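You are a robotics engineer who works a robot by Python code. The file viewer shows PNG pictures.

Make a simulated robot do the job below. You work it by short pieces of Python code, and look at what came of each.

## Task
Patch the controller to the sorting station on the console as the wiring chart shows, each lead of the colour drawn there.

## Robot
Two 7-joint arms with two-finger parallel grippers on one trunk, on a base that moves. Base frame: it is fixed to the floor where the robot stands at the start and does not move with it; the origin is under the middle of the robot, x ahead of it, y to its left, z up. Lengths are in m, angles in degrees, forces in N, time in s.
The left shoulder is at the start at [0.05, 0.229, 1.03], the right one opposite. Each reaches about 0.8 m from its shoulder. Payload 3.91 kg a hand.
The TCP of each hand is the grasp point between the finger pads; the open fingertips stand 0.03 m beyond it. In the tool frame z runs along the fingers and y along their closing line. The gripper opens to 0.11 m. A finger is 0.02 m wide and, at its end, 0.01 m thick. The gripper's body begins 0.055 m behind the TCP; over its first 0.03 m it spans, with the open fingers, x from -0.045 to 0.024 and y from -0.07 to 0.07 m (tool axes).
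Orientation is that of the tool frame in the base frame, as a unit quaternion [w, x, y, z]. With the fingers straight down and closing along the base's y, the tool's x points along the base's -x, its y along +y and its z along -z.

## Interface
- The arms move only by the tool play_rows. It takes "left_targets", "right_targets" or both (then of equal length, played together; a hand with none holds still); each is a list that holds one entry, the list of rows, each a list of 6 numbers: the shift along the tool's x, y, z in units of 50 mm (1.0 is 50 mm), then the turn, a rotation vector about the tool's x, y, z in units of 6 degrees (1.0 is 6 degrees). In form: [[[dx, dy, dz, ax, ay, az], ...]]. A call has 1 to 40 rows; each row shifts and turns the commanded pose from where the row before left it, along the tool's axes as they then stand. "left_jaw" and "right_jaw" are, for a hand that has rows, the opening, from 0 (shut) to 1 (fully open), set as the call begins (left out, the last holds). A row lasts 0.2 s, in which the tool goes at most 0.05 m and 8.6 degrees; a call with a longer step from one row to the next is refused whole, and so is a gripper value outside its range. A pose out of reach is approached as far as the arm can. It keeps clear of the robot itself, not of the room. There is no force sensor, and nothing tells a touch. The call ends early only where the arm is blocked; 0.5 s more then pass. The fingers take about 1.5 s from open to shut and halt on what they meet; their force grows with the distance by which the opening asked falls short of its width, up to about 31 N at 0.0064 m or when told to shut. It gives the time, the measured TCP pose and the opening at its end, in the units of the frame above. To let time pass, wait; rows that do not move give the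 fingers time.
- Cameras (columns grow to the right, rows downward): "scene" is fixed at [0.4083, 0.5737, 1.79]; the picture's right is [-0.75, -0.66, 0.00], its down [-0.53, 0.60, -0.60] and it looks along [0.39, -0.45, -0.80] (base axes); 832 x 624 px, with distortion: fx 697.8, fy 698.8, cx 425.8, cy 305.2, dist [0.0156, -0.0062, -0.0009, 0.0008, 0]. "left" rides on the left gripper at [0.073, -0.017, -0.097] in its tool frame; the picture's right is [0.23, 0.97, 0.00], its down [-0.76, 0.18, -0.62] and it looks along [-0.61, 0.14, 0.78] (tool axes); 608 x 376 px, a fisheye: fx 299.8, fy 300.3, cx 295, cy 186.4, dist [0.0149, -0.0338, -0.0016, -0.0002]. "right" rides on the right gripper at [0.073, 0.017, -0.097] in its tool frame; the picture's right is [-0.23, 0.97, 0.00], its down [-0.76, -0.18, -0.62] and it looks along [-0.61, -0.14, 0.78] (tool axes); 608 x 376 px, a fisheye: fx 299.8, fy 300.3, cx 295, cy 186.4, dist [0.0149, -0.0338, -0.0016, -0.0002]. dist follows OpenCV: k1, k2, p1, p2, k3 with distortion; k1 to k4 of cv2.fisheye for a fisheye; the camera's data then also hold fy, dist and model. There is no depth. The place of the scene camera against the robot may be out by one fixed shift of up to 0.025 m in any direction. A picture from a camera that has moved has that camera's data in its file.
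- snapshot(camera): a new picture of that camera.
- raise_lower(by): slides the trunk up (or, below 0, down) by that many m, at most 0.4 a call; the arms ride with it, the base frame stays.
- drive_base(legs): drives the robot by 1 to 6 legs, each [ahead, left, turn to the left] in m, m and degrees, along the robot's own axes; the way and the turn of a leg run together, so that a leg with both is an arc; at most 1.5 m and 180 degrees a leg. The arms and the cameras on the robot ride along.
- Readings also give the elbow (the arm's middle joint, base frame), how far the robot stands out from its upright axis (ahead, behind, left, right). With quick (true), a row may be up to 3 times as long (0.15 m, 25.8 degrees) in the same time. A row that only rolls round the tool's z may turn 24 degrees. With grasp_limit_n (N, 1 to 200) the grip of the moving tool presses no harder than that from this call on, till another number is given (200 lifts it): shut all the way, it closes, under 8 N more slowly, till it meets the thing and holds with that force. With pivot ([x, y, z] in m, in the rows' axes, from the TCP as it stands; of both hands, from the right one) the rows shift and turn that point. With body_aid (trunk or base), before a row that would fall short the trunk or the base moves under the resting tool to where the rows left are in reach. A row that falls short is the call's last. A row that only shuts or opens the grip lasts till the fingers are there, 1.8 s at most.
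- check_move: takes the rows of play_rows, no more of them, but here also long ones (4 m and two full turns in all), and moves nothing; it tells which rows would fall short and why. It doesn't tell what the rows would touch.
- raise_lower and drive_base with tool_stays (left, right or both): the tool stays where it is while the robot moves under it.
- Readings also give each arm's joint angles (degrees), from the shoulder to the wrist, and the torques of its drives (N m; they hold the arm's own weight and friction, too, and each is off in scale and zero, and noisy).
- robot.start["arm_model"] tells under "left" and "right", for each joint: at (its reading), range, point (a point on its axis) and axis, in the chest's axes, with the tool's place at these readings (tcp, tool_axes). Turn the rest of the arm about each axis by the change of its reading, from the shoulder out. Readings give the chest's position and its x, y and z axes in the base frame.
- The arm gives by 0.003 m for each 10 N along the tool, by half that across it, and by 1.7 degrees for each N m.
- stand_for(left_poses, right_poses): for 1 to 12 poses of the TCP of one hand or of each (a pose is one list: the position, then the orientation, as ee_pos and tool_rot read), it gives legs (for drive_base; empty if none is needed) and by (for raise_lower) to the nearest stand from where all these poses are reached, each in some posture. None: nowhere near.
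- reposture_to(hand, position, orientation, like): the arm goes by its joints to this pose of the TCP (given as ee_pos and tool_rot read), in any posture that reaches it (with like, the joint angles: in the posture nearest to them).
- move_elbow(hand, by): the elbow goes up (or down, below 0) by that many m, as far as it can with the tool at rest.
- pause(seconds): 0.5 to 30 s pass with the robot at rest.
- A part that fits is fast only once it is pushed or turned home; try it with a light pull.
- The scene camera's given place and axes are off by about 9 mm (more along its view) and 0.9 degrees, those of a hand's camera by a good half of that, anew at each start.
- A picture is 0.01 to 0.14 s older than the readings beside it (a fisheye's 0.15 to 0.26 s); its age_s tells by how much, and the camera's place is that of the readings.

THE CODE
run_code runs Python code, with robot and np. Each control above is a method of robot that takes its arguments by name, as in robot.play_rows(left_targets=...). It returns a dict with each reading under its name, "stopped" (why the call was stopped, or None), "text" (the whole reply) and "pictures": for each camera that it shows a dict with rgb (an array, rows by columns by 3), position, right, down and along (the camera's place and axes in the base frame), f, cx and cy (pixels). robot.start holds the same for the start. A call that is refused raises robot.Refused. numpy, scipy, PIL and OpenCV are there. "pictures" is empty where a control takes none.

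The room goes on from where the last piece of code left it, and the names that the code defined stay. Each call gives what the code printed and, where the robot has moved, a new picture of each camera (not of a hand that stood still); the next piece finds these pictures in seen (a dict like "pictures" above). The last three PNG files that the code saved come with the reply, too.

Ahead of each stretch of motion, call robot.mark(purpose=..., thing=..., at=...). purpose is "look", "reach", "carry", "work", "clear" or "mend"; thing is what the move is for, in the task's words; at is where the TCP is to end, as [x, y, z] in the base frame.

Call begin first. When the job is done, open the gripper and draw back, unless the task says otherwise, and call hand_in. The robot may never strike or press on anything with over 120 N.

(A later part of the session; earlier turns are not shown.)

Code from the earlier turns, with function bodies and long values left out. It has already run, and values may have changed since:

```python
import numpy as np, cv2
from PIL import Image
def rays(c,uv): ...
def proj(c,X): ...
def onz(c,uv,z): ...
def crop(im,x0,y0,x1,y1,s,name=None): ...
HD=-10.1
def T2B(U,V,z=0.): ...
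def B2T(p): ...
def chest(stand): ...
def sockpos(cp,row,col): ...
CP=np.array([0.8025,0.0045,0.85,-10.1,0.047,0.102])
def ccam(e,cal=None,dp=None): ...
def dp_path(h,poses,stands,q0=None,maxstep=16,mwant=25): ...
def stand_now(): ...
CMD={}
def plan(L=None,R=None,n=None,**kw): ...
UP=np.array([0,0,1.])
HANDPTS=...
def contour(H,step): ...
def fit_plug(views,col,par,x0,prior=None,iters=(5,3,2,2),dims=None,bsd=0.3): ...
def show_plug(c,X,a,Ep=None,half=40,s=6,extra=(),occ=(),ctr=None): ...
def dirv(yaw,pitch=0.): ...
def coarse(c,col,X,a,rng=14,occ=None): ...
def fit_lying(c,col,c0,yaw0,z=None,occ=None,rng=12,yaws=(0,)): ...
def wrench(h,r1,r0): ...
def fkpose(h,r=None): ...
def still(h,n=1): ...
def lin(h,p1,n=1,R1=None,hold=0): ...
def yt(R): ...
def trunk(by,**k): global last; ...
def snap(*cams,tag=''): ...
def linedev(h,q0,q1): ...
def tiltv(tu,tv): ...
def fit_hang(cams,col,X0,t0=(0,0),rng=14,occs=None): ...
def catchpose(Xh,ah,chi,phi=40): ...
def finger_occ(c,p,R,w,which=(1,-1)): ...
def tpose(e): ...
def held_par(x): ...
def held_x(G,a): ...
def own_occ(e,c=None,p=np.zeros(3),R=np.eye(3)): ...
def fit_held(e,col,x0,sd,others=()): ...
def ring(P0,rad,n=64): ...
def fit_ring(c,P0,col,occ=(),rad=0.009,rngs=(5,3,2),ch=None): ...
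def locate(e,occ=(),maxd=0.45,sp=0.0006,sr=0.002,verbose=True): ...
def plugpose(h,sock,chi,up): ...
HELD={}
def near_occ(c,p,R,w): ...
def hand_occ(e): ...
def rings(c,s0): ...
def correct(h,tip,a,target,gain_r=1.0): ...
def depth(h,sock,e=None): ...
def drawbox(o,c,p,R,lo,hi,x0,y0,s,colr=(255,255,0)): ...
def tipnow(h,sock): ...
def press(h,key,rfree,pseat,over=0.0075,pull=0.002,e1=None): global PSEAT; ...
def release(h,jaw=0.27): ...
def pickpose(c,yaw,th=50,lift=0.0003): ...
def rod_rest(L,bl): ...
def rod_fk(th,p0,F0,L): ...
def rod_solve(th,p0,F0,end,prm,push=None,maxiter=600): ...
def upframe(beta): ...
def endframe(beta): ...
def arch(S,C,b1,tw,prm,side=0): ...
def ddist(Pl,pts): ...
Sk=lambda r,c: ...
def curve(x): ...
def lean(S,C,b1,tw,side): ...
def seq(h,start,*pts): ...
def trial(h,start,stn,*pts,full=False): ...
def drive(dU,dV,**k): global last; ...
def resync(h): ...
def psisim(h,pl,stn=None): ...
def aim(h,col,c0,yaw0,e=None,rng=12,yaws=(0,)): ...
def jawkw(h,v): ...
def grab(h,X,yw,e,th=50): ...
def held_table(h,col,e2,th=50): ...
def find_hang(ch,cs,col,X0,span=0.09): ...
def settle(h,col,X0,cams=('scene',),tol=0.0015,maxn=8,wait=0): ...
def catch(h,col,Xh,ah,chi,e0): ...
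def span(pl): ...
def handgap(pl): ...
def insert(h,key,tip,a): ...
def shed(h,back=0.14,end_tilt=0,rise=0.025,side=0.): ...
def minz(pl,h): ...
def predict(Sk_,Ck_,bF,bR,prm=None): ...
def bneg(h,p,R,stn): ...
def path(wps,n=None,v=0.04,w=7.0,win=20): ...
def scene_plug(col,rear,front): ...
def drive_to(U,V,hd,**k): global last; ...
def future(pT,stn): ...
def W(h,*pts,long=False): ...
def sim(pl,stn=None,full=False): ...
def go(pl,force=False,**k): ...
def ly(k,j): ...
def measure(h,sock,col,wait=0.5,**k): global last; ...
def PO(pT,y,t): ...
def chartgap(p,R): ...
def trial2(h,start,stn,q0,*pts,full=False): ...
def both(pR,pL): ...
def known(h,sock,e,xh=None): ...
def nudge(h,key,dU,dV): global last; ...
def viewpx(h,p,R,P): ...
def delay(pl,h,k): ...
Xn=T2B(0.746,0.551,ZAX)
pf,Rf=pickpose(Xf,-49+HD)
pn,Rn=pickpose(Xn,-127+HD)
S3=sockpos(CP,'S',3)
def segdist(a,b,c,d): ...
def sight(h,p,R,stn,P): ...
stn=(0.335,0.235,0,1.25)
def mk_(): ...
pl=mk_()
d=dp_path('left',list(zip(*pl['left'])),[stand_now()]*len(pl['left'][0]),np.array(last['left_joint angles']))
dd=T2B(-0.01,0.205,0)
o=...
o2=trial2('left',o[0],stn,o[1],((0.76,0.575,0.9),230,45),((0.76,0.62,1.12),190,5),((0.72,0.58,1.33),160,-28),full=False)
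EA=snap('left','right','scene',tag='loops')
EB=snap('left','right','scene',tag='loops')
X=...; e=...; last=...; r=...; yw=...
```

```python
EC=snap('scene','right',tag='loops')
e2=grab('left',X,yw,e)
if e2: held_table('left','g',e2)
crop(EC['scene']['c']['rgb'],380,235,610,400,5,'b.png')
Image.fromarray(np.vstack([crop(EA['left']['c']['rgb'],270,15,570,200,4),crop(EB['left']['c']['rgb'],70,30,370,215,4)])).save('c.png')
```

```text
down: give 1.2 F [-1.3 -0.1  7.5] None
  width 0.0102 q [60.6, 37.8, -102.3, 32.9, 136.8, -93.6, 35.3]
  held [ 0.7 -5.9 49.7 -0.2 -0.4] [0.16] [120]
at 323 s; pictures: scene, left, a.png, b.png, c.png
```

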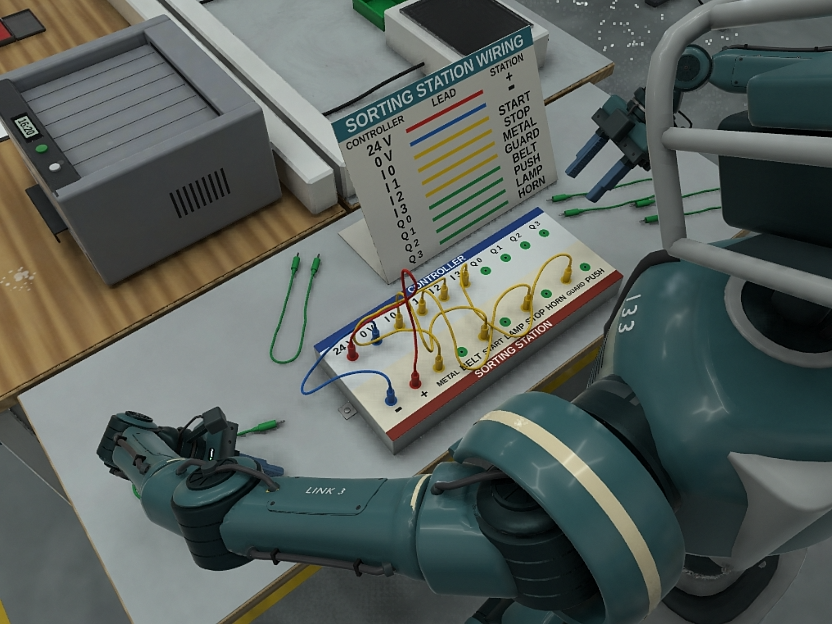

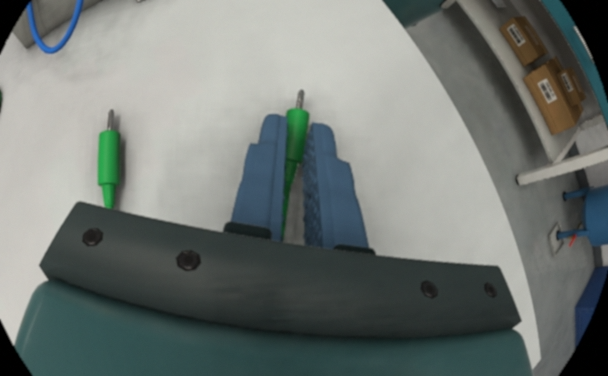

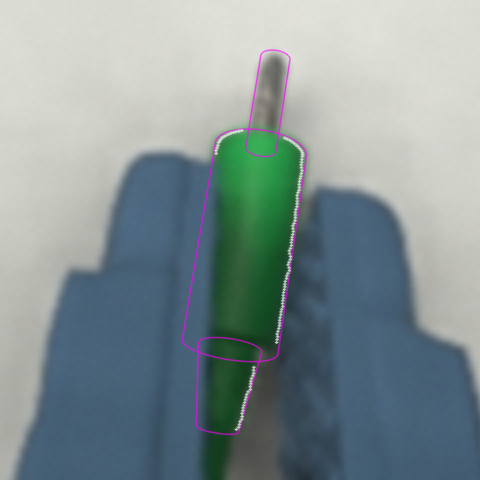

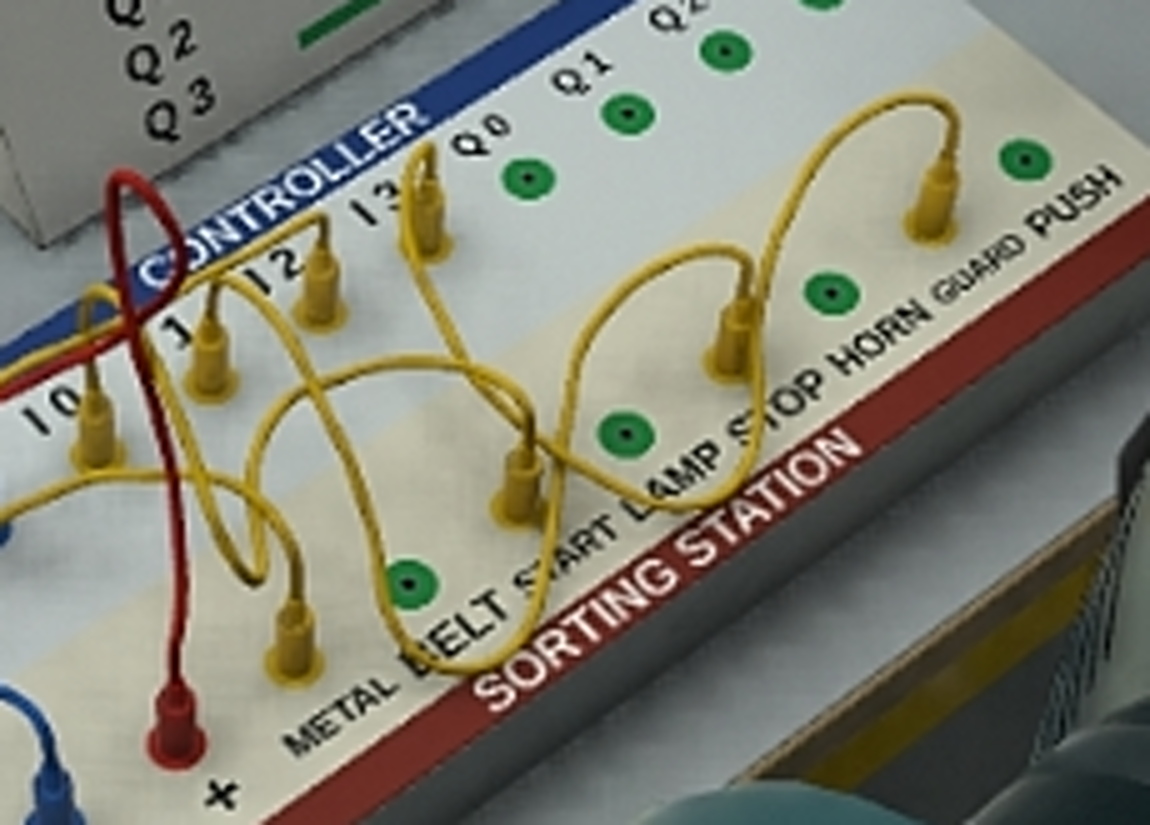

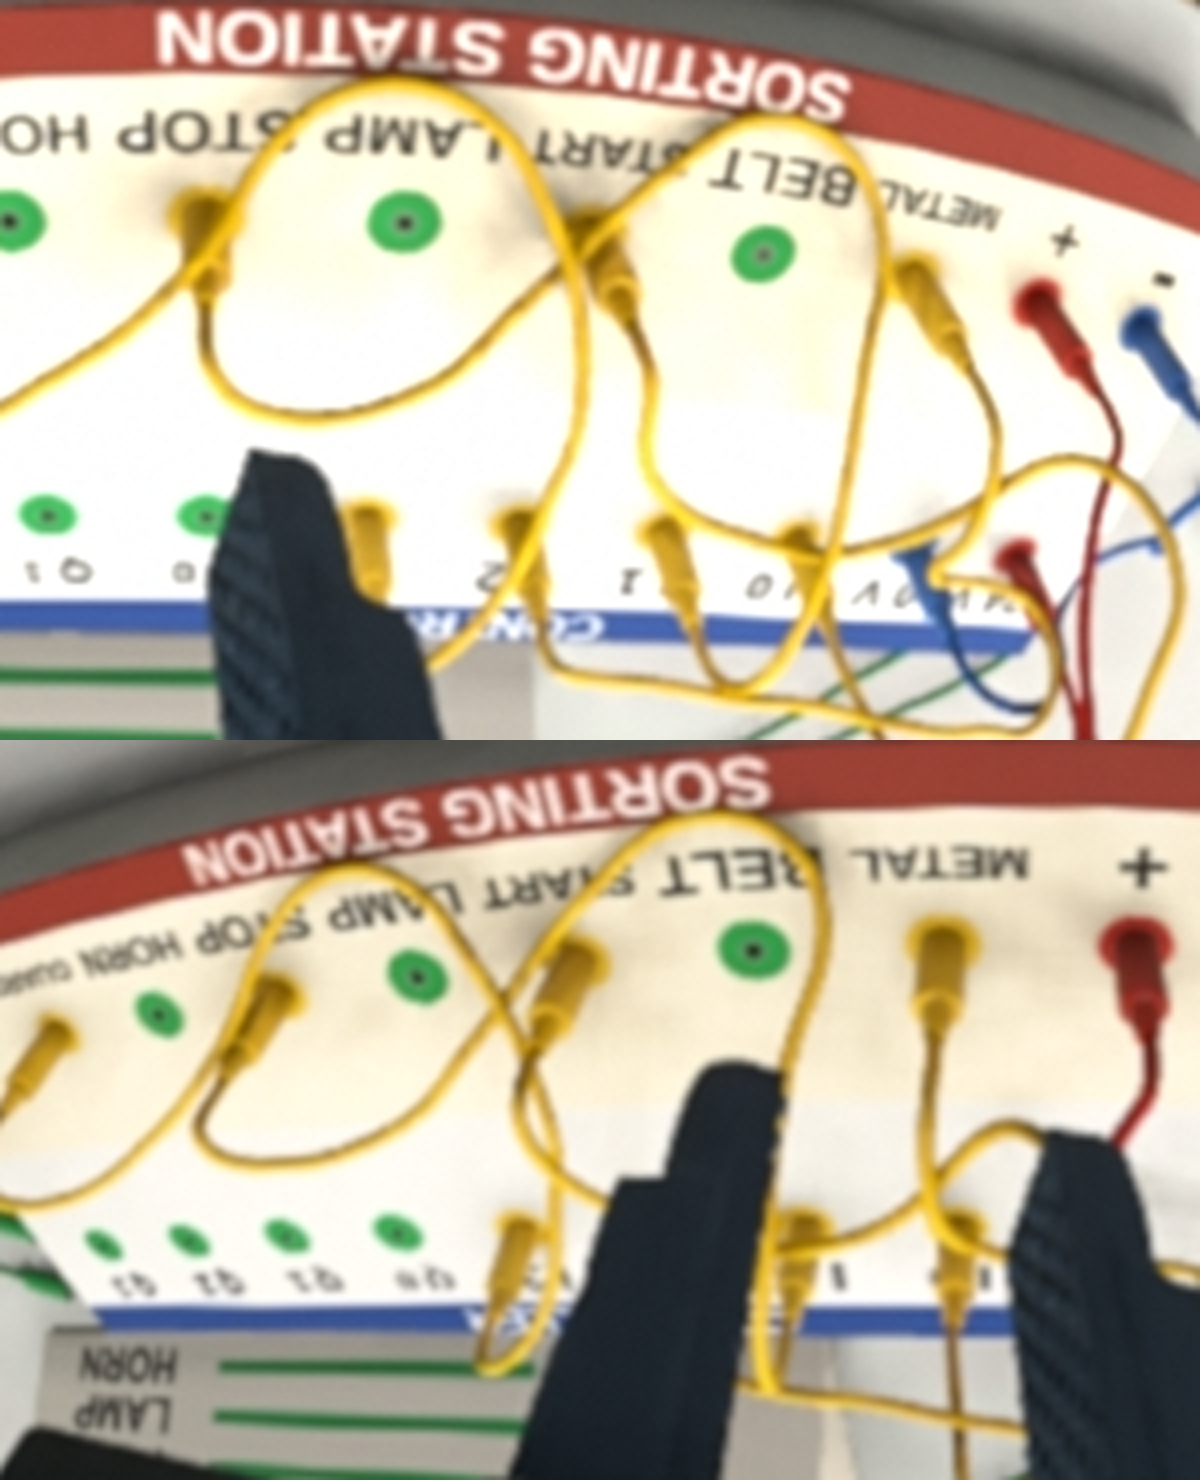

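```python
from scipy.interpolate import splprep,splev
def dens(P,n=300):
    P=np.array(P,float); t,_=splprep(P.T,s=0,k=min(3,len(P)-1)); return np.array(splev(np.linspace(0,1,n),t)).T
def curve3(ca,A,others,n=14):
    out=[]
    for px in dens(A,n):
        r_=rays(ca,px[None])[0]; s=np.linspace(0.08,0.45,400); P=ca['position']+s[:,None]*r_; ok=(P[:,2]>0.85)&(P[:,2]<1.0); P=P[ok]; cost=0
        for c,B,wt in others: cost=cost+wt*np.linalg.norm(proj(c,P)[:,None]-dens(B)[None],axis=2).min(1)**2
        i=cost.argmin(); out.append(np.r_[B2T(P[i]),np.sqrt(cost[i])])
    return np.array(out)
for e_ in (EA['left'],EB['left']): locate(e_,hand_occ(e_),sp=0.002)
ca,cb,cs_=ccam(EA['left']),ccam(EB['left']),ccam(EC['scene'])
fa=lambda L:[(270+x/4-0.5,15+y/4-0.5) for x,y in L]; fb=lambda L:[(70+x/4-0.5,30+(y-740)/4-0.5) for x,y in L]; fs=lambda L:[(380+x/5-0.5,235+y/5-0.5) for x,y in L]
A1=fa([(205,340),(240,402),(320,417),(440,378),(530,295),(640,195),(720,135),(785,118),(855,160),(885,260),(862,410),(835,550),(790,655)])
B1=fb([(203,1125),(250,1163),(350,1150),(430,1105),(500,1010),(570,910),(650,840),(720,815),(795,850),(822,930),(795,1050),(772,1200),(765,1350)])
S1=fs([(747,275),(715,247),(640,280),(585,340),(565,450),(548,560),(525,640),(470,668),(410,650),(383,580),(355,470),(310,370),(250,295)])
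L1=curve3(ca,A1,[(cb,B1,1),(cs_,S1,1)],20); print(L1.round(3))
A2=fa([(5,405),(100,345),(190,270),(250,180),(320,108),(400,84),(490,125),(555,225),(583,350),(570,460),(520,570),(440,660)])
B2=fb([(20,1205),(110,1172),(200,1085),(250,990),(290,905),(350,868),(420,895),(490,985),(540,1080),(557,1170),(550,1280),(510,1362)])
S2_=fs([(900,98),(830,140),(780,220),(757,320),(757,420),(735,485),(690,505),(620,490),(550,443),(480,380),(425,290),(405,210)])
L2=curve3(ca,A2,[(cb,B2,1),(cs_,S2_,1)],20); print(L2.round(3)); print(Sk('S',3),Sk('S',5))
```

```text
locate left ['C7', 'C9', 'S3', 'S5', 'S7', 'S9'] rms 0.07 dp [-0.8  0.3  0.5] [-0.05  0.03 -0.01]
  locate left ['C6', 'C7', 'S3', 'S5', 'S7', 'S9'] rms 0.07 dp [-0.5 -0.3  0.5] [ 0.03 -0.05 -0.05]
[[0.72  0.083 0.898 3.596]
 [0.731 0.09  0.904 1.037]
 [0.74  0.104 0.899 0.707]
 [0.741 0.119 0.894 0.301]
 [0.741 0.134 0.884 0.416]
 [0.734 0.147 0.877 0.947]
 [0.724 0.158 0.871 0.91 ]
 [0.713 0.169 0.867 0.409]
 [0.702 0.18  0.862 0.571]
 [0.693 0.193 0.857 0.471]
 [0.685 0.21  0.851 0.908]
 [0.684 0.226 0.854 0.544]
 [0.694 0.239 0.86  0.526]
 [0.706 0.242 0.87  0.543]
 [0.718 0.24  0.882 0.532]
 [0.729 0.235 0.893 0.46 ]
 [0.741 0.232 0.904 0.765]
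 [0.753 0.229 0.914 1.031]
 [0.768 0.227 0.921 1.035]
 [0.786 0.224 0.925 0.762]]
[[0.738 0.04  0.896 0.955]
 [0.735 0.051 0.889 0.544]
 [0.728 0.063 0.885 0.406]
 [0.722 0.074 0.881 0.326]
 [0.713 0.083 0.875 0.495]
 [0.704 0.091 0.867 0.638]
 [0.694 0.099 0.862 0.436]
 [0.686 0.11  0.859 0.319]
 [0.681 0.123 0.858 0.184]
 [0.672 0.131 0.885 0.32 ]
 [0.692 0.147 0.862 0.493]
 [0.702 0.156 0.867 0.43 ]
 [0.714 0.162 0.872 0.719]
 [0.728 0.167 0.877 1.25 ]
 [0.743 0.169 0.881 1.081]
 [0.758 0.169 0.886 0.265]
 [0.774 0.166 0.891 0.501]
 [0.789 0.161 0.895 0.542]
 [0.804 0.153 0.9   0.762]
 [0.817 0.142 0.904 7.641]]
[0.7234 0.221  0.8497] [0.7217 0.1289 0.8497]
at 323 s; pictures: none, as the robot has not moved
```

```python
AR=[(533,98),(545,115),(549,130),(544,170),(541,210),(546,255),(553,285),(557,291)]
SR=fs([(177,680),(180,560),(170,450),(140,350),(117,260),(113,190),(125,175),(160,205),(180,250)])
def curve3b(ca,A,c,B,n=10):
    out=[]
    for px in dens(A,n):
        r_=rays(ca,px[None])[0]; s=np.linspace(0.15,0.55,400); P=ca['position']+s[:,None]*r_
        d=np.linalg.norm(proj(c,P)[:,None]-dens(B)[None],axis=2).min(1); i=d.argmin(); out.append(np.r_[B2T(P[i]),d[i]])
    return np.array(out)
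print(curve3b(ca,AR,cs_,SR).round(3))
robot.mark(purpose='carry',thing='near green lead',at=[float(v) for v in T2B(0.72,0.60,1.36)])
p0=B2T(CMD['left'][0])
pl=plan(L=W('left',((p0[0]+0.003,p0[1]+0.008,0.885),230,46,0.8),((0.78,0.62,1.10),195,10),((0.72,0.60,1.36),162,-28)),w=8,v=0.045)
r=go(pl)
```

```text
[[0.723 0.308 0.867 7.149]
 [0.725 0.313 0.892 0.079]
 [0.731 0.306 0.917 0.139]
 [0.742 0.297 0.936 0.295]
 [0.754 0.291 0.953 0.066]
 [0.765 0.288 0.97  0.19 ]
 [0.773 0.287 0.988 0.265]
 [0.778 0.288 1.008 0.293]
 [0.782 0.289 1.028 0.192]
 [0.776 0.29  1.05  0.209]]
left rows 16 min margin 14 clr 93 chart 0.357 end q [ 155.   74. -110.  103.  111.  -99.   15.] psi [114.  72.]
t 326.8 stopped None
  left T [0.7201 0.6001 1.3599] err mm(T) [ 0.1  0.1 -0.1] deg [-0.21 -0.03 -0.22] w 0.0102 q [133.9, 74.2, -85.0, 102.5, 107.4, -105.3, 16.3]
at 327 s; pictures: scene, left
```

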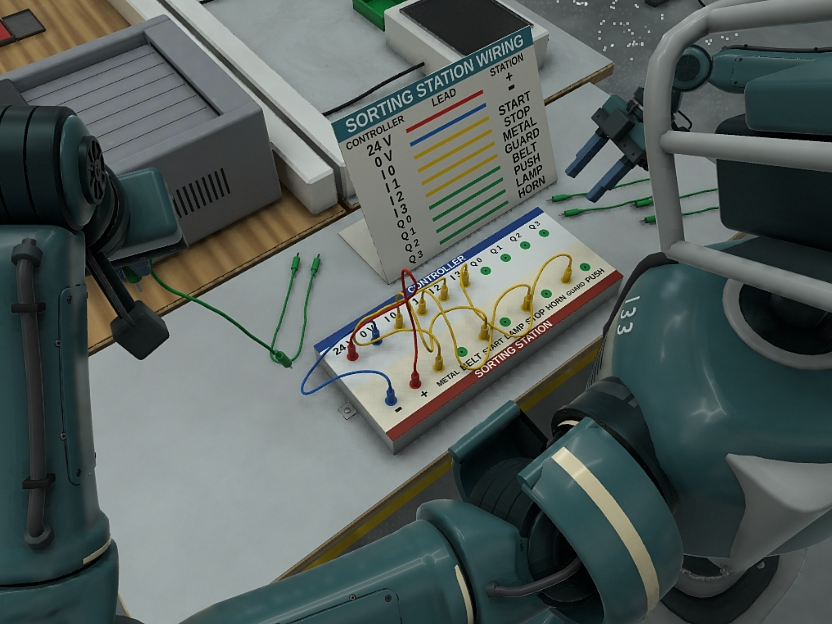

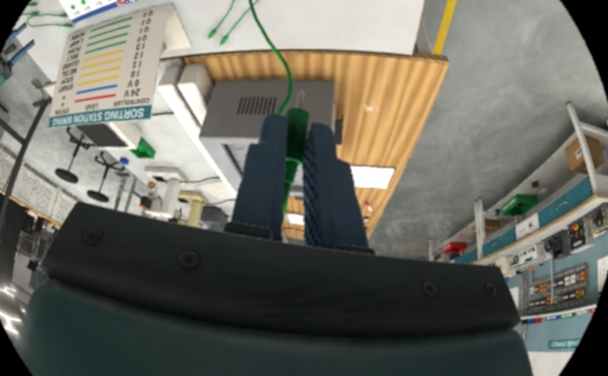

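```python
print(B2T(onz(cs_,[[282,358]],0.995)[0]))
robot.mark(purpose='carry',thing='near green lead to the right hand',at=[float(v) for v in T2B(0.715,0.10,1.36)])
pl=plan(L=W('left',((0.655,0.42,1.385),156,-29),((0.65,0.24,1.38),150,-31),((0.715,0.10,1.36),145,-31)),win=(48,62))
print(B2T(pl['left'][0][::3]).round(3))
r=go(pl)
if r: Xh,ah,E=settle('right','g',T2B(0.765,0.065,0.995),wait=3,tol=0.002)
```

```text
[0.7986 0.4753 0.995 ]
[[0.72  0.6   1.36 ]
 [0.718 0.594 1.361]
 [0.703 0.553 1.366]
 [0.676 0.462 1.376]
 [0.659 0.348 1.381]
 [0.668 0.234 1.375]
 [0.695 0.145 1.366]
 [0.712 0.106 1.361]
 [0.715 0.1   1.36 ]]
left rows 24 min margin 10 clr 46 chart 0.405 end q [131.   1. -81.  84. 105. -83.  54.] psi [ 66. 114.]
t 332.3 stopped None
  left T [0.715  0.1001 1.36  ] err mm(T) [ 0.   0.1 -0. ] deg [-0.03  0.36  0.15] w 0.0102 q [134.1, 1.8, -85.7, 84.3, 109.5, -79.2, 53.1]
   [0.7581 0.0463 1.0016] [-2.7 -3.3] [0.32, 0.21] [85, 50] q 0.86 0.76
   [0.7597 0.0493 1.0015] [-2.7 -1.2] [0.29, 0.21] [95, 49] q 0.87 0.76
   [0.7597 0.0492 1.0015] [-3.  -0.8] [0.27, 0.2] [94, 51] q 0.87 0.76
at 337 s; pictures: scene, left, a.png
```

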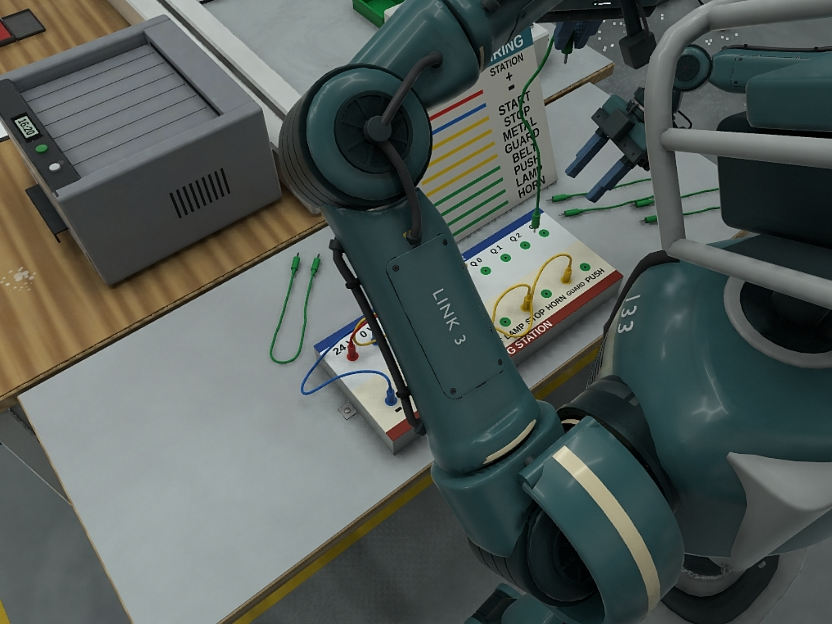

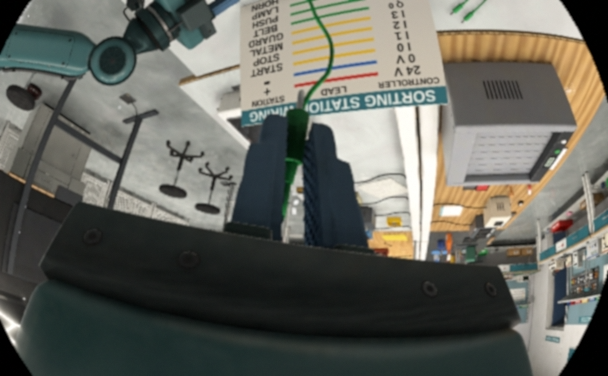

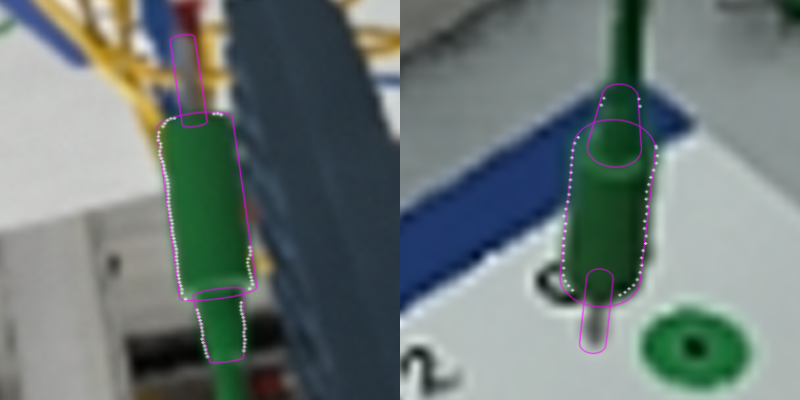

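```python
e2=catch('right','g',Xh,ah,80,E['right'])
```

```text
right rows 7 min margin 30 clr 188 chart 0.205 end q [ 84.  69. -98. 114. 111. -48. -48.] psi [96. 96.]
  expected in hand [-1.2  0.2 49.6  2.   1.8] shift px [-3.  1.] q 0.92
  width 0.0099 held [-1.6  0.  49.5 -0.   0. ] [0.5] [80]
at 341 s; pictures: scene, right, a.png
```

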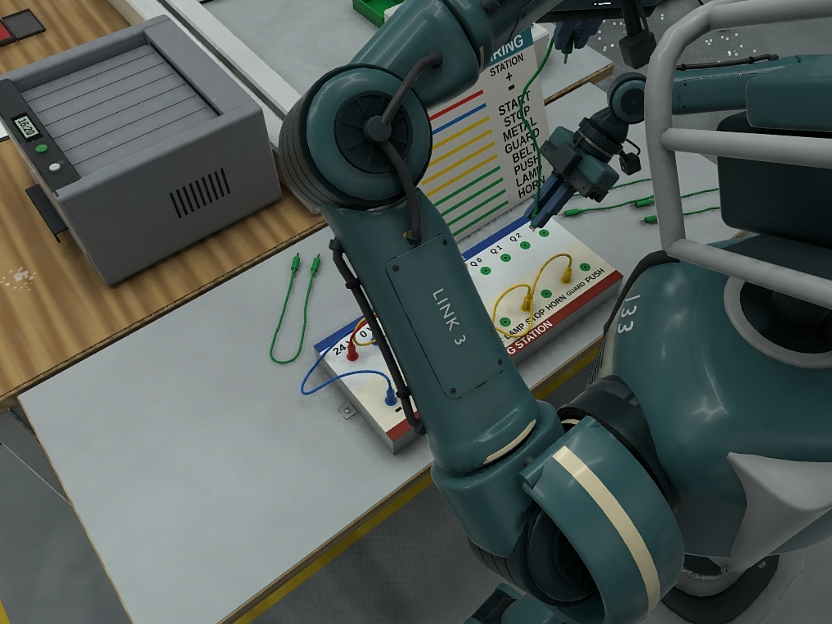

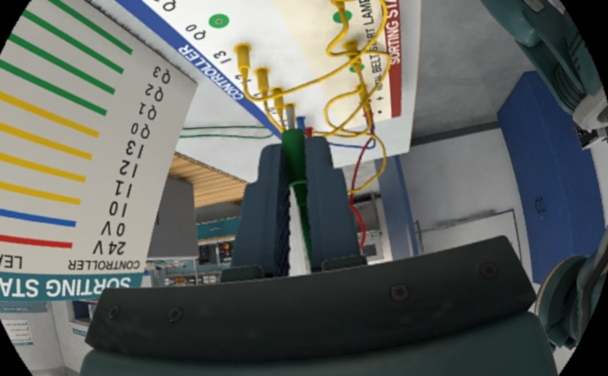

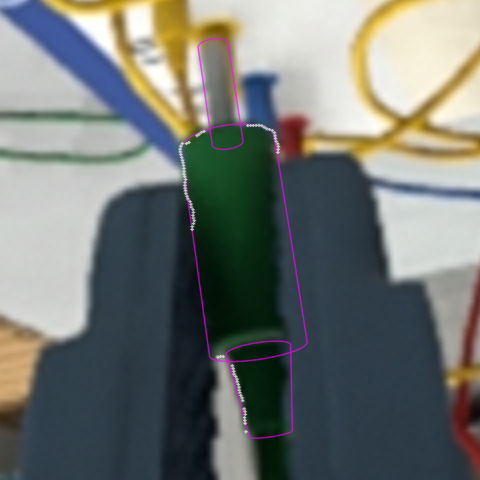

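```python
HELD['right']=HELD['right']+np.array([0.4,-0.7,0,0,0])
C6=sockpos(CP,'C',6); pC,RC=plugpose('right',C6,95,0.006); tC=B2T(pC); print(tC,yt(RC))
E=snap('left','right',tag='now')
for chi in (-18,-8,0,6): print(chi,bneg('left',*plugpose('left',S3,chi,0),stand_now()))
for wl,y_,t_ in(((0.675,0.175,1.03),155,-32),((0.68,0.17,1.02),156,-33),((0.68,0.19,1.02),156,-32)):
    p_,R_=PO(wl,y_,t_); print(wl,bneg('left',p_,R_,stand_now()),viewpx('left',p_,R_,[C6,C6+0.045*UP]))
pL_=plan(L=W('left',((0.69,0.15,1.19),150,-32),((0.68,0.18,1.025),157,-32,0.8)),w=8,v=0.035,win=25)
pR_=plan(R=W('right',((0.80,0.025,0.99),268,-40,0.7),((tC[0],tC[1]-0.006,0.945),275,-40,0.7))+[(pC+0.02*UP,RC,0.7),(pC,RC,0.4)],w=8,v=0.03,win=20)
pl=both(delay(pR_,'right',2),pL_); print(sim(pl),span(pl).round(2),handgap(pl))
```

```text
[0.8222 0.0653 0.903 ] (np.float64(-84.99999999999999), np.float64(-40.45738240588079))
-18 25
-8 28
0 25
6 23
(0.675, 0.175, 1.03) 19 (array([[267.,  79.],
       [260., 110.]]), 0.361)
(0.68, 0.17, 1.02) 20 (array([[266.,  78.],
       [259., 111.]]), 0.349)
(0.68, 0.19, 1.02) 18 (array([[249.,  83.],
       [241., 115.]]), 0.357)
right rows 14 min margin 30 clr 97 chart 0.088 end q [ 68.  46. -94.  80. 121. -53. -81.] psi [96. 96.]
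left rows 14 min margin 19 clr 42 chart 0.284 end q [ 105.    5. -114.  124.   56.  -69.  107.] psi [120. 114.]
True [0.33 0.33 0.31 0.29 0.27 0.26 0.25 0.24 0.23 0.22 0.22 0.21 0.2  0.19 0.19] 0.12718602372602264
at 341 s; pictures: none, as the robot has not moved
```

```python
pL_=plan(L=W('left',((0.69,0.155,1.19),150,-32),((0.68,0.19,1.025),157,-32,0.8)),w=8,v=0.035,win=25); pl=both(delay(pR_,'right',2),pL_)
robot.mark(purpose='carry',thing='green plug to socket Q0',at=[float(v) for v in pC])
r=go(pl)
if r and not r['stopped']: x,tip,a,E=measure('right',C6,'g',other=True,sd=(1,1.5,2,.4,.8))
```

```text
right rows 14 min margin 30 clr 97 chart 0.088 end q [ 68.  46. -94.  80. 121. -53. -81.] psi [96. 96.]
left rows 14 min margin 18 clr 42 chart 0.285 end q [ 105.    7. -114.  126.   55.  -69.  107.] psi [120. 114.]
t 344.2 stopped None
  right T [0.8226 0.0657 0.9026] err mm(T) [ 0.4  0.3 -0.4] deg [0.02 0.07 0.1 ] w 0.0102 q [67.6, 46.1, -92.8, 79.6, 120.7, -53.9, -80.3]
  left T [0.6793 0.191  1.0224] err mm(T) [-0.7  1.  -2.6] deg [-0.19  0.14 -0.33] w 0.01 q [112.7, 2.9, -120.1, 126.1, 56.2, -61.2, 113.0]
  locate right ['C6', 'C7', 'S5', 'S7'] rms 0.08 dp [ 0.5 -0.9 -0.4] [-0.03  0.11  0.16]
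  locate left ['C6', 'C7', 'C8', 'C9', 'S5', 'S7', 'S9'] rms 0.06 dp [-0.3 -0.1  0.1] [ 0.07 -0.05 -0.01]
  held [-1.1 -0.6 48.5 -0.   0.1] sd [0.5 0.6 1.7 0.3 0.7] [0.49, 0.6] [54, 36] | tip-sock [ 1.2 -1.3  5.8] lean [-0.1 -1.1]
at 345 s; pictures: scene, right, left, a.png
```

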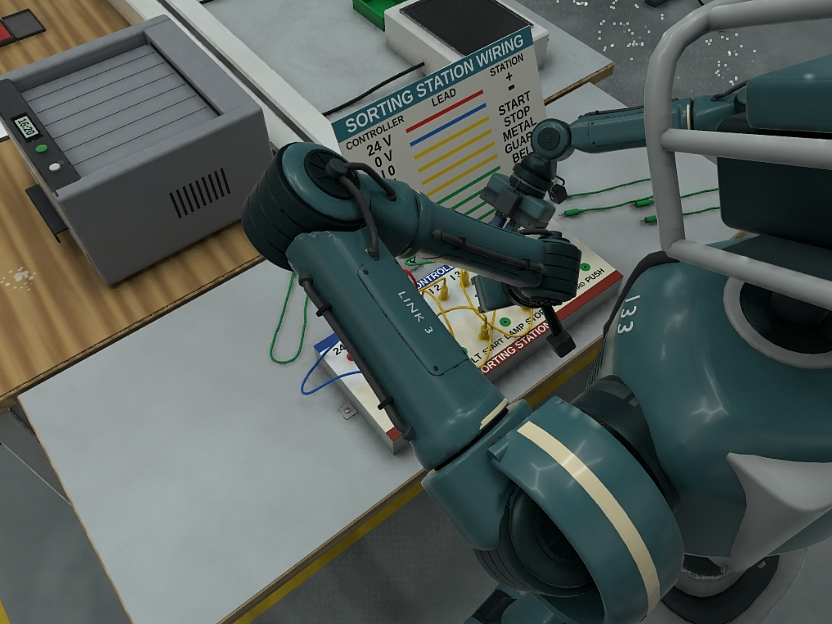

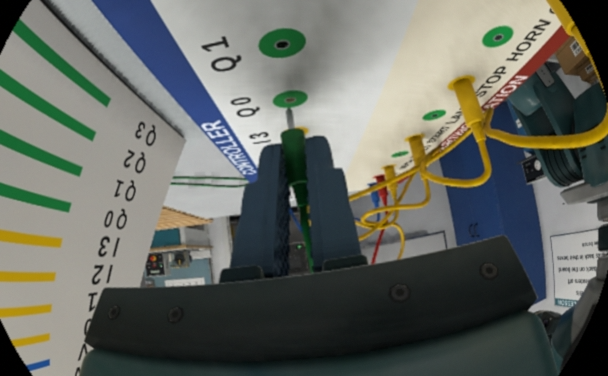

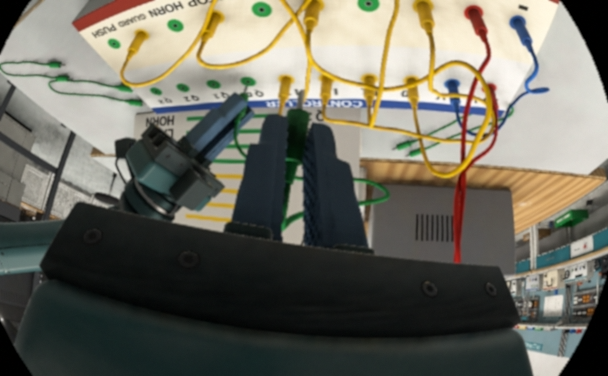

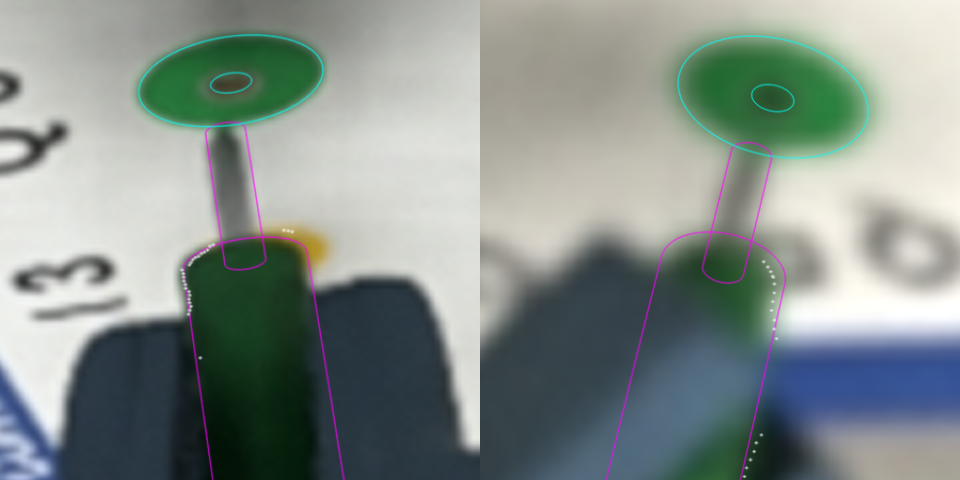

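```python
HELD['right']=x
ok=insert('right',('C',6),tip,a); print(ok)
```

```text
entered: tip [-0.3  0.3 -3.9] F [-0.9 -0.7  3.7]
  pressed: face [-0.2  0.3  0. ] F [-2.1 -1.2 15.8] give 7.3
  pulled: face [-0.2  0.3 -0.1] F [ 1.5  1.9 -0.8] give -1.3
True
at 348 s; pictures: scene, right, b.png
```

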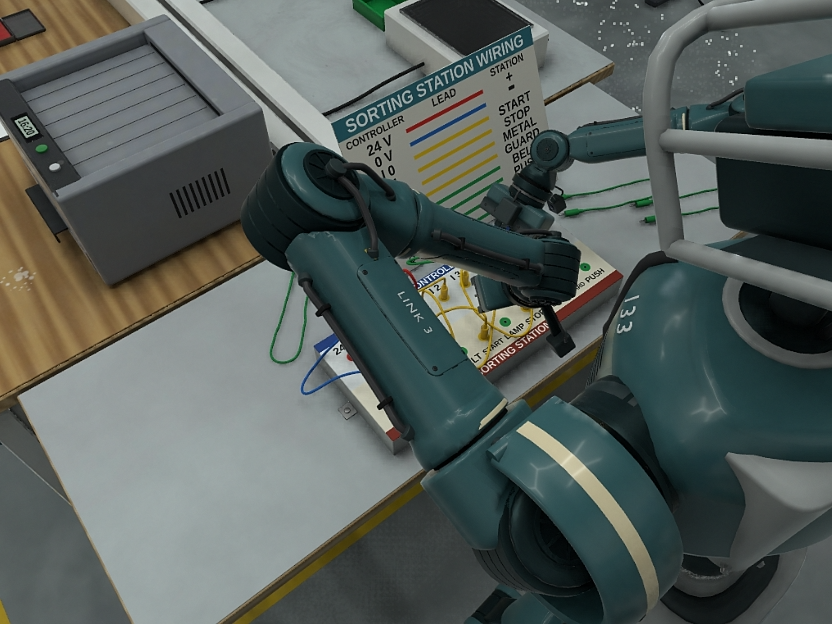

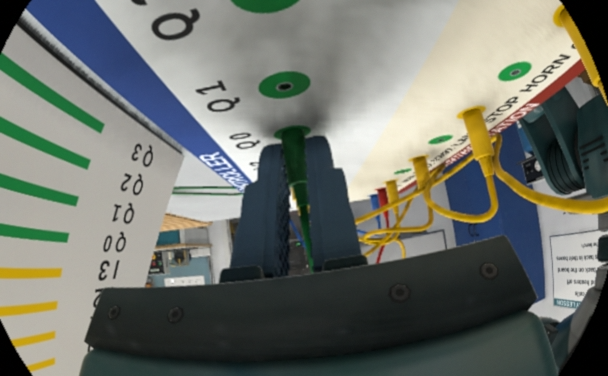

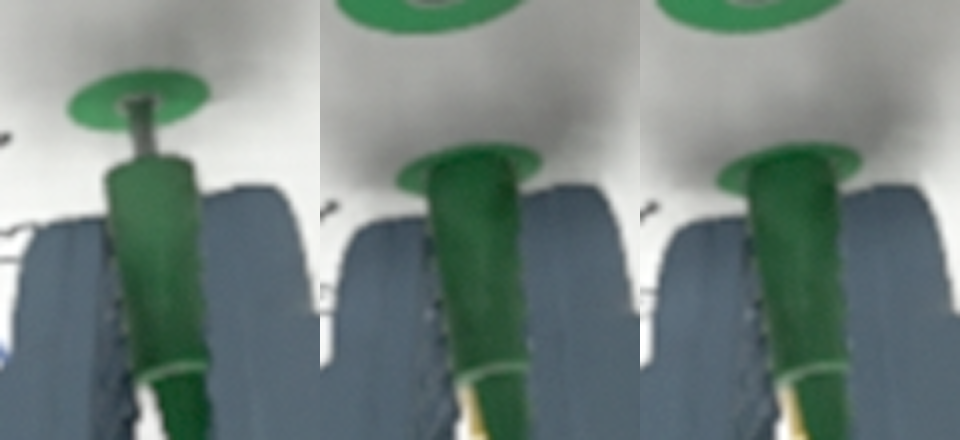

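```python
C7=sockpos(CP,'C',7); S9=sockpos(CP,'S',9); S5=sockpos(CP,'S',5); S7=sockpos(CP,'S',7); C8=sockpos(CP,'C',8); C9=sockpos(CP,'C',9)
Vs=(0.03,0.08,0.13,0.18,0.23)
for z in (1.25,1.2,1.15):
    print('z',z)
    for nm,h,p,R in(('gLf','left',pf,Rf),('C7','right',*plugpose('right',C7,95,0)),('S9','left',*plugpose('left',S9,-25,0))):
        print('  ',nm,[[bneg(h,p,R,chest((U,V,0,z))) for V in Vs] for U in (0.34,0.37,0.395)])
```

```text
z 1.25
   gLf [[-1, -1, -1, -1, -1], [-1, 1, 11, 13, 11], [15, 24, 28, 29, 28]]
   C7 [[50, 56, 56, 53, 51], [54, 55, 54, 55, 52], [51, 49, 48, 49, 52]]
   S9 [[33, 25, 16, 6, -1], [30, 25, 15, 4, -1], [27, 24, 14, 3, -1]]
z 1.2
   gLf [[-1, -1, 6, 9, 6], [17, 25, 29, 30, 29], [32, 37, 40, 41, 34]]
   C7 [[53, 57, 54, 52, 48], [51, 49, 49, 50, 50], [45, 43, 43, 44, 46]]
   S9 [[28, 24, 15, 6, -1], [24, 23, 14, 5, -1], [22, 20, 13, 3, -1]]
z 1.15
   gLf [[9, 19, 24, 25, 24], [30, 36, 39, 37, 31], [42, 44, 39, 34, 24]]
   C7 [[54, 53, 52, 50, 46], [47, 45, 45, 46, 47], [41, 39, 38, 39, 42]]
   S9 [[23, 23, 14, 5, -1], [20, 21, 13, 4, -1], [17, 18, 11, 3, -1]]
at 348 s; pictures: none, as the robot has not moved
```

```python
stn=(0.39,0.07,0,1.25)
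pL,RL=plugpose('left',S3,-4,0.006); print(B2T(pL),yt(RL))
wr=future((0.79,-0.225,1.035),stn); print(wr)
def mk_():
    sh=shed('right',back=0.2,end_tilt=-25)[:2]
    sv=CMD['right']; CMD['right']=sh[-1][:2]; w2=W('right',((0.80,-0.075,0.96),268,-30),(wr,258,-40)); CMD['right']=sv
    pR_=plan(R=sh+w2,w=8,v=0.04)
    pL_=plan(L=[(pL+0.075*UP+T2B(-0.006,-0.012,0),RL,0.8),(pL+0.03*UP+T2B(0,-0.009,0),RL,0.5),(pL+0.012*UP,RL,0.4),(pL,RL,0.3)],w=8,v=0.035,win=12)
    return both(pR_,pL_)
pl=mk_(); print(sim(pl),handgap(pl),minz(pl,'right'))
if handgap(pl)>0.05:
    robot.mark(purpose='clear',thing='green plug in socket Q0',at=[float(v) for v in T2B(*wr)])
    release('right'); pl=mk_()
    robot.mark(purpose='carry',thing='other plug of the green lead to socket BELT',at=[float(v) for v in pL])
    r=go(pl)
    if r and not r['stopped']: x,tip,a,E=measure('left',S3,'g',other=False,sd=(0.7,.3,.7,.3,.6))
```

```text
[0.7024 0.2225 0.9049] (np.float64(176.00000000000003), np.float64(-40.320164266692245))
[ 0.7383 -0.0616  1.0349]
right rows 11 min margin 33 clr 78 chart 0.082 end q [ 79.  83. -91. 111. 121. -57. -64.] psi [96. 96.]
left rows 11 min margin 18 clr 74 chart 0.227 end q [  81.    5. -123.  115.   29.  -85.  124.] psi [126. 102.]
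True 0.14130836852136286 0.856288464208886
right rows 11 min margin 33 clr 77 chart 0.081 end q [ 80.  83. -92. 111. 121. -57. -64.] psi [96. 96.]
left rows 11 min margin 18 clr 75 chart 0.227 end q [  81.    5. -123.  115.   29.  -85.  124.] psi [126. 102.]
t 351.0 stopped None
  right T [ 0.7403 -0.0621  1.0353] err mm(T) [ 1.9 -0.5  0.4] deg [ 0.05 -0.17 -0.1 ] w 0.0306 q [81.5, 83.0, -93.4, 110.3, 120.9, -56.4, -64.0]
  left T [0.7026 0.2228 0.9046] err mm(T) [ 0.2  0.2 -0.3] deg [-0.13 -0.09  0.  ] w 0.01 q [89.8, -1.6, -131.3, 115.1, 34.3, -78.7, 134.2]
  locate left ['C7', 'S3', 'S5', 'S7'] rms 0.05 dp [-0.7 -0.5 -0.4] [ 0.01 -0.   -0.03]
  held [ 0.8 -5.9 49.7 -0.3 -0.4] sd [0.4 0.3 0.7 0.3 0.6] [0.32] [11] | tip-sock [ 0.2 -1.2  4.9] lean [ 0.1 -0.1]
at 351 s; pictures: scene, right, left, a.png
```

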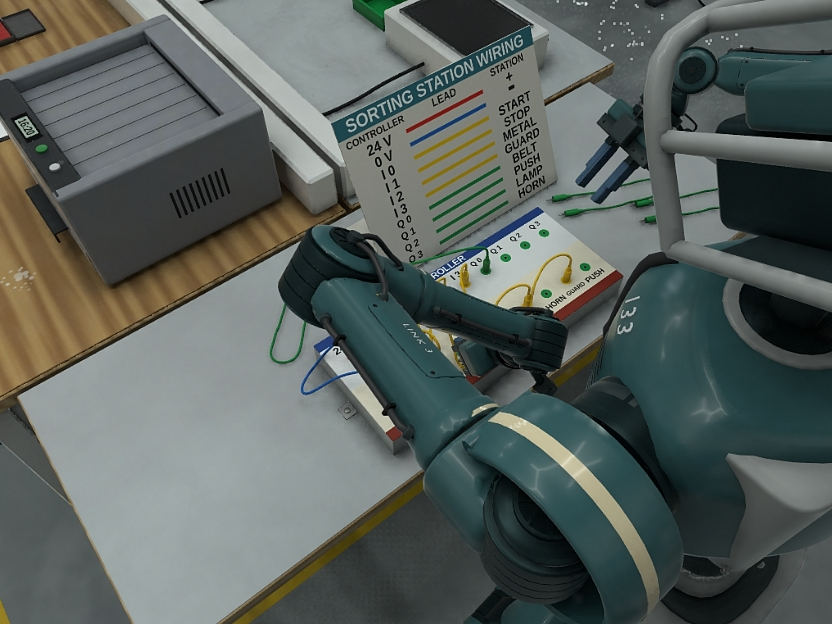

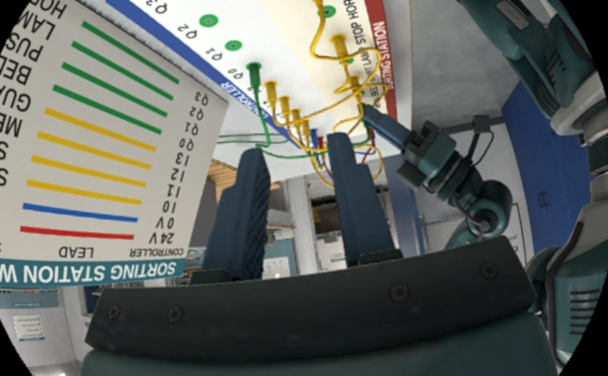

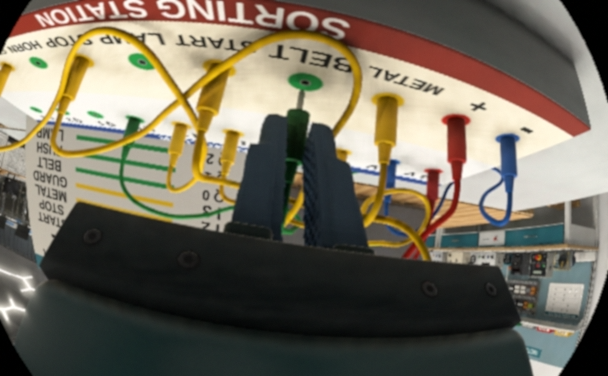

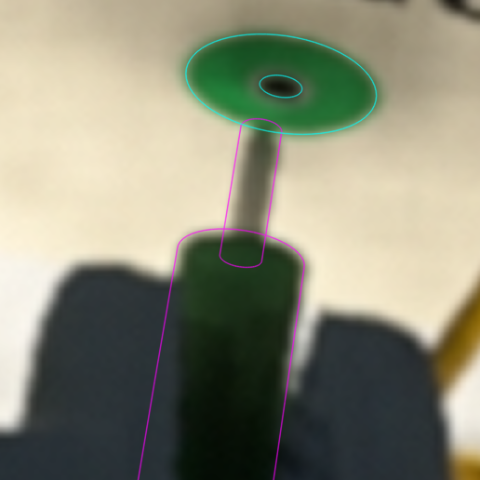

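```python
ok=insert('left',('S',3),tip+T2B(0,0.0003,0),a); print(ok)
```

```text
entered: tip [-0.9 -0.1 -4.1] F [ 0.8 -0.2  3.4]
  pressed: face [-0.5 -0.7  0.1] F [ 0.6  1.3 15.4] give 7.9
  pulled: face [-0.6  0.3  0.1] F [ 2.9 -3.9 -6.5] give -2.0
True
at 355 s; pictures: scene, left, b.png
```

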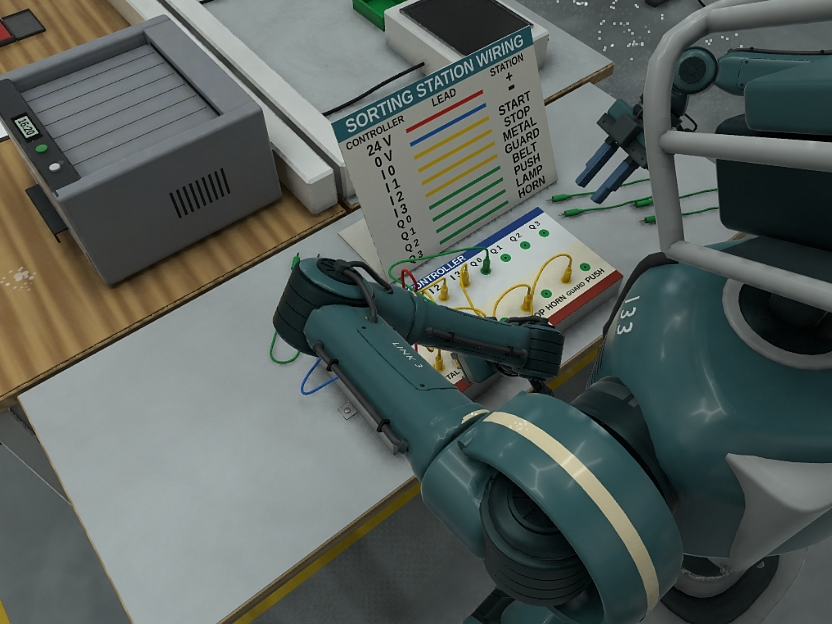

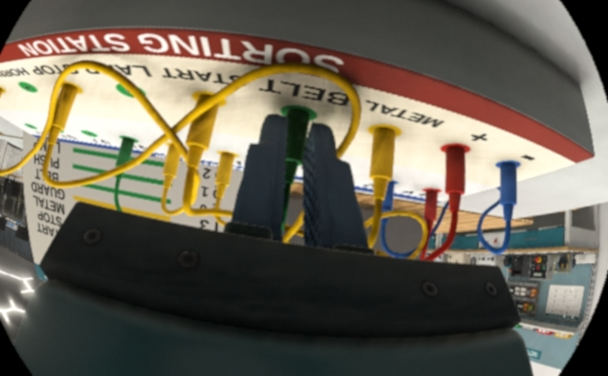

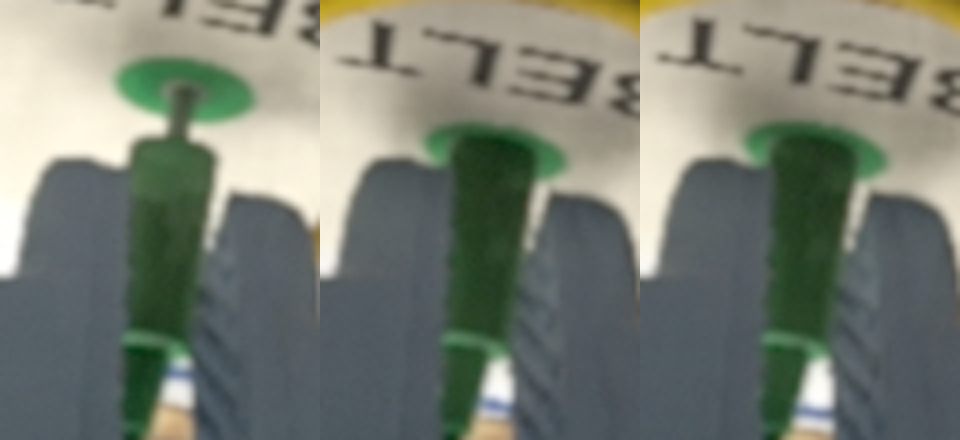

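```python
def mk_():
    pl_=CMD['left']; pb=B2T(pl_[0]-0.045*pl_[1][:,2])
    return plan(L=W('left',(pb,176,-40,0.5),((0.655,0.235,0.975),178,-33),((0.665,0.43,1.02),205,-2),(future((0.935,0.42,0.98),stn),272,35)),w=8,v=0.045)
pl=mk_(); print(sim(pl,full=False))
RED=np.array([T2B(*p) for p in [(0.731,0.306,0.917),(0.754,0.291,0.953),(0.773,0.287,0.988),(0.782,0.289,1.028),(0.79,0.29,1.05),(0.81,0.30,1.0),(0.82,0.34,0.94)]])
def redgap(Ps,Rs): return min(np.linalg.norm((HANDPTS@R.T+p)[:,None]-RED[None],axis=2).min() for p,R in zip(Ps,Rs))
print(redgap(*pl['left']))
d=dp_path('left',list(zip(*pl['left'])),[stand_now()]*len(pl['left'][0]),np.array(last['left_joint angles']))
dd=T2B(0.39-0.3357,0.07-0.2306,0)
o=trial2('left',(pl['left'][0][-1]+dd,pl['left'][1][-1]),stn,d['q'][-1],(B2T(pf+0.045*UP),311,50),(B2T(pf),311,50),full=True)
o2=trial2('left',o[0],stn,o[1],((1.03,0.305,0.89),308,46),((0.98,0.38,1.12),245,10),((0.90,0.40,1.33),180,-22),full=True)
o3=trial2('left',o2[0],stn,o2[1],((0.86,0.30,1.43),160,-28),((0.78,0.05,1.42),150,-31),((0.76,-0.04,1.36),145,-31),full=False)
```

```text
left rows 20 min margin 7 clr 57 chart 0.221 end q [ 73.  53. -82.  58. 120. -78.  89.] psi [108.  90.]
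True
0.0485831919799231
left rows 9 min margin 20.0 chart 0.070 end q [ 57.  28. -83.  35. 140. -35.  95.]
[[ 73.  53. -82.  57. 120. -78.  89.  37. 167.  90. 199.]
 [ 72.  52. -81.  57. 120. -76.  90.  39. 166.  90. 193.]
 [ 70.  50. -81.  56. 122. -71.  94.  41. 163.  90. 178.]
 [ 67.  48. -81.  56. 123. -64.  98.  41. 159.  90. 150.]
 [ 65.  45. -81.  55. 125. -56. 101.  39. 154.  90. 119.]
 [ 63.  42. -81.  53. 126. -49. 105.  38. 140.  90.  93.]
 [ 62.  39. -82.  51. 128. -40. 107.  36. 112.  90.  75.]
 [ 60.  34. -83.  47. 132. -35. 106.  32.  83.  90.  75.]
 [ 58.  30. -83.  39. 138. -34.  99.  24.  60.  90.  71.]
 [ 57.  28. -83.  35. 140. -35.  95.  20.  52.  90.  70.]]
left rows 25 min margin 20.0 chart 0.069 end q [ 144.   50. -121.   85.  110.  -86.   29.]
[[  57.   28.  -83.   35.  140.  -35.   95.   20.   52.   90.   70.]
 [  58.   30.  -83.   39.  137.  -35.   99.   24.   61.   90.   72.]
 [  63.   34.  -90.   46.  136.  -34.  106.   28.   89.   96.   75.]
 [  71.   37.  -98.   51.  138.  -37.  109.   26.  125.  102.   69.]
 [  74.   38.  -99.   51.  134.  -44.  109.   30.  143.  102.   70.]
 [  78.   38. -100.   50.  132.  -52.  107.   32.  144.  102.   80.]
 [  81.   37. -101.   49.  130.  -59.  105.   34.  145.  102.   91.]
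 [  84.   37. -102.   48.  128.  -65.  102.   33.  144.  102.  107.]
 [  87.   36. -102.   47.  126.  -71.   99.   32.  144.  102.  111.]
 [  90.   36. -103.   47.  124.  -77.   96.   32.  143.  102.  120.]
 [  96.   34. -111.   47.  127.  -79.   91.   32.  141.  108.  131.]
 [  99.   34. -111.   47.  125.  -83.   87.   32.  141.  108.  137.]
 [ 102.   34. -112.   49.  122.  -86.   83.   29.  140.  108.  145.]
 [ 105.   35. -113.   51.  119.  -89.   79.   26.  140.  108.  154.]
 [ 108.   36. -114.   54.  117.  -90.   76.   25.  140.  108.  162.]
 [ 111.   37. -115.   58.  115.  -91.   72.   24.  141.  108.  172.]
 [ 115.   38. -115.   62.  113.  -92.   69.   23.  142.  108.  183.]
 [ 119.   39. -116.   66.  112.  -92.   65.   23.  143.  108.  196.]
 [ 122.   41. -117.   70.  111.  -91.   61.   24.  144.  108.  211.]
 [ 126.   42. -119.   73.  110.  -91.   56.   24.  145.  108.  227.]
 [ 130.   43. -120.   77.  110.  -90.   51.   25.  146.  108.  243.]
 [ 135.   45. -122.   80.  110.  -89.   46.   25.  147.  108.  260.]
 [ 134.   48. -116.   82.  106.  -91.   41.   24.  153.  102.  278.]
 [ 139.   49. -119.   84.  108.  -89.   35.   26.  155.  102.  296.]
 [ 143.   50. -121.   85.  110.  -87.   30.   26.  156.  102.  311.]
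 [ 144.   50. -121.   85.  110.  -86.   29.   26.  156.  102.  316.]]
left rows 15 min margin 22.0 chart 0.316 end q [135.   6. -86.  90. 110. -79.  54.]
at 355 s; pictures: none, as the robot has not moved
```

```python
robot.mark(purpose='clear',thing='green plug in socket BELT',at=[float(v) for v in T2B(0.655,0.235,0.975)])
release('left',0.22)
robot.mark(purpose='reach',thing='plug of the far green lead on the left',at=[float(v) for v in pf])
r=go(mk_())
```

```text
left rows 20 min margin 7 clr 57 chart 0.221 end q [ 73.  53. -82.  57. 120. -78.  89.] psi [108.  90.]
t 359.6 stopped None
  left T [0.8822 0.5844 0.9789] err mm(T) [ 2.1  0.7 -1.1] deg [-0.09  0.13 -0.36] w 0.0238 q [82.1, 51.3, -100.6, 55.4, 132.2, -73.7, 84.4]
at 360 s; pictures: scene, left
```

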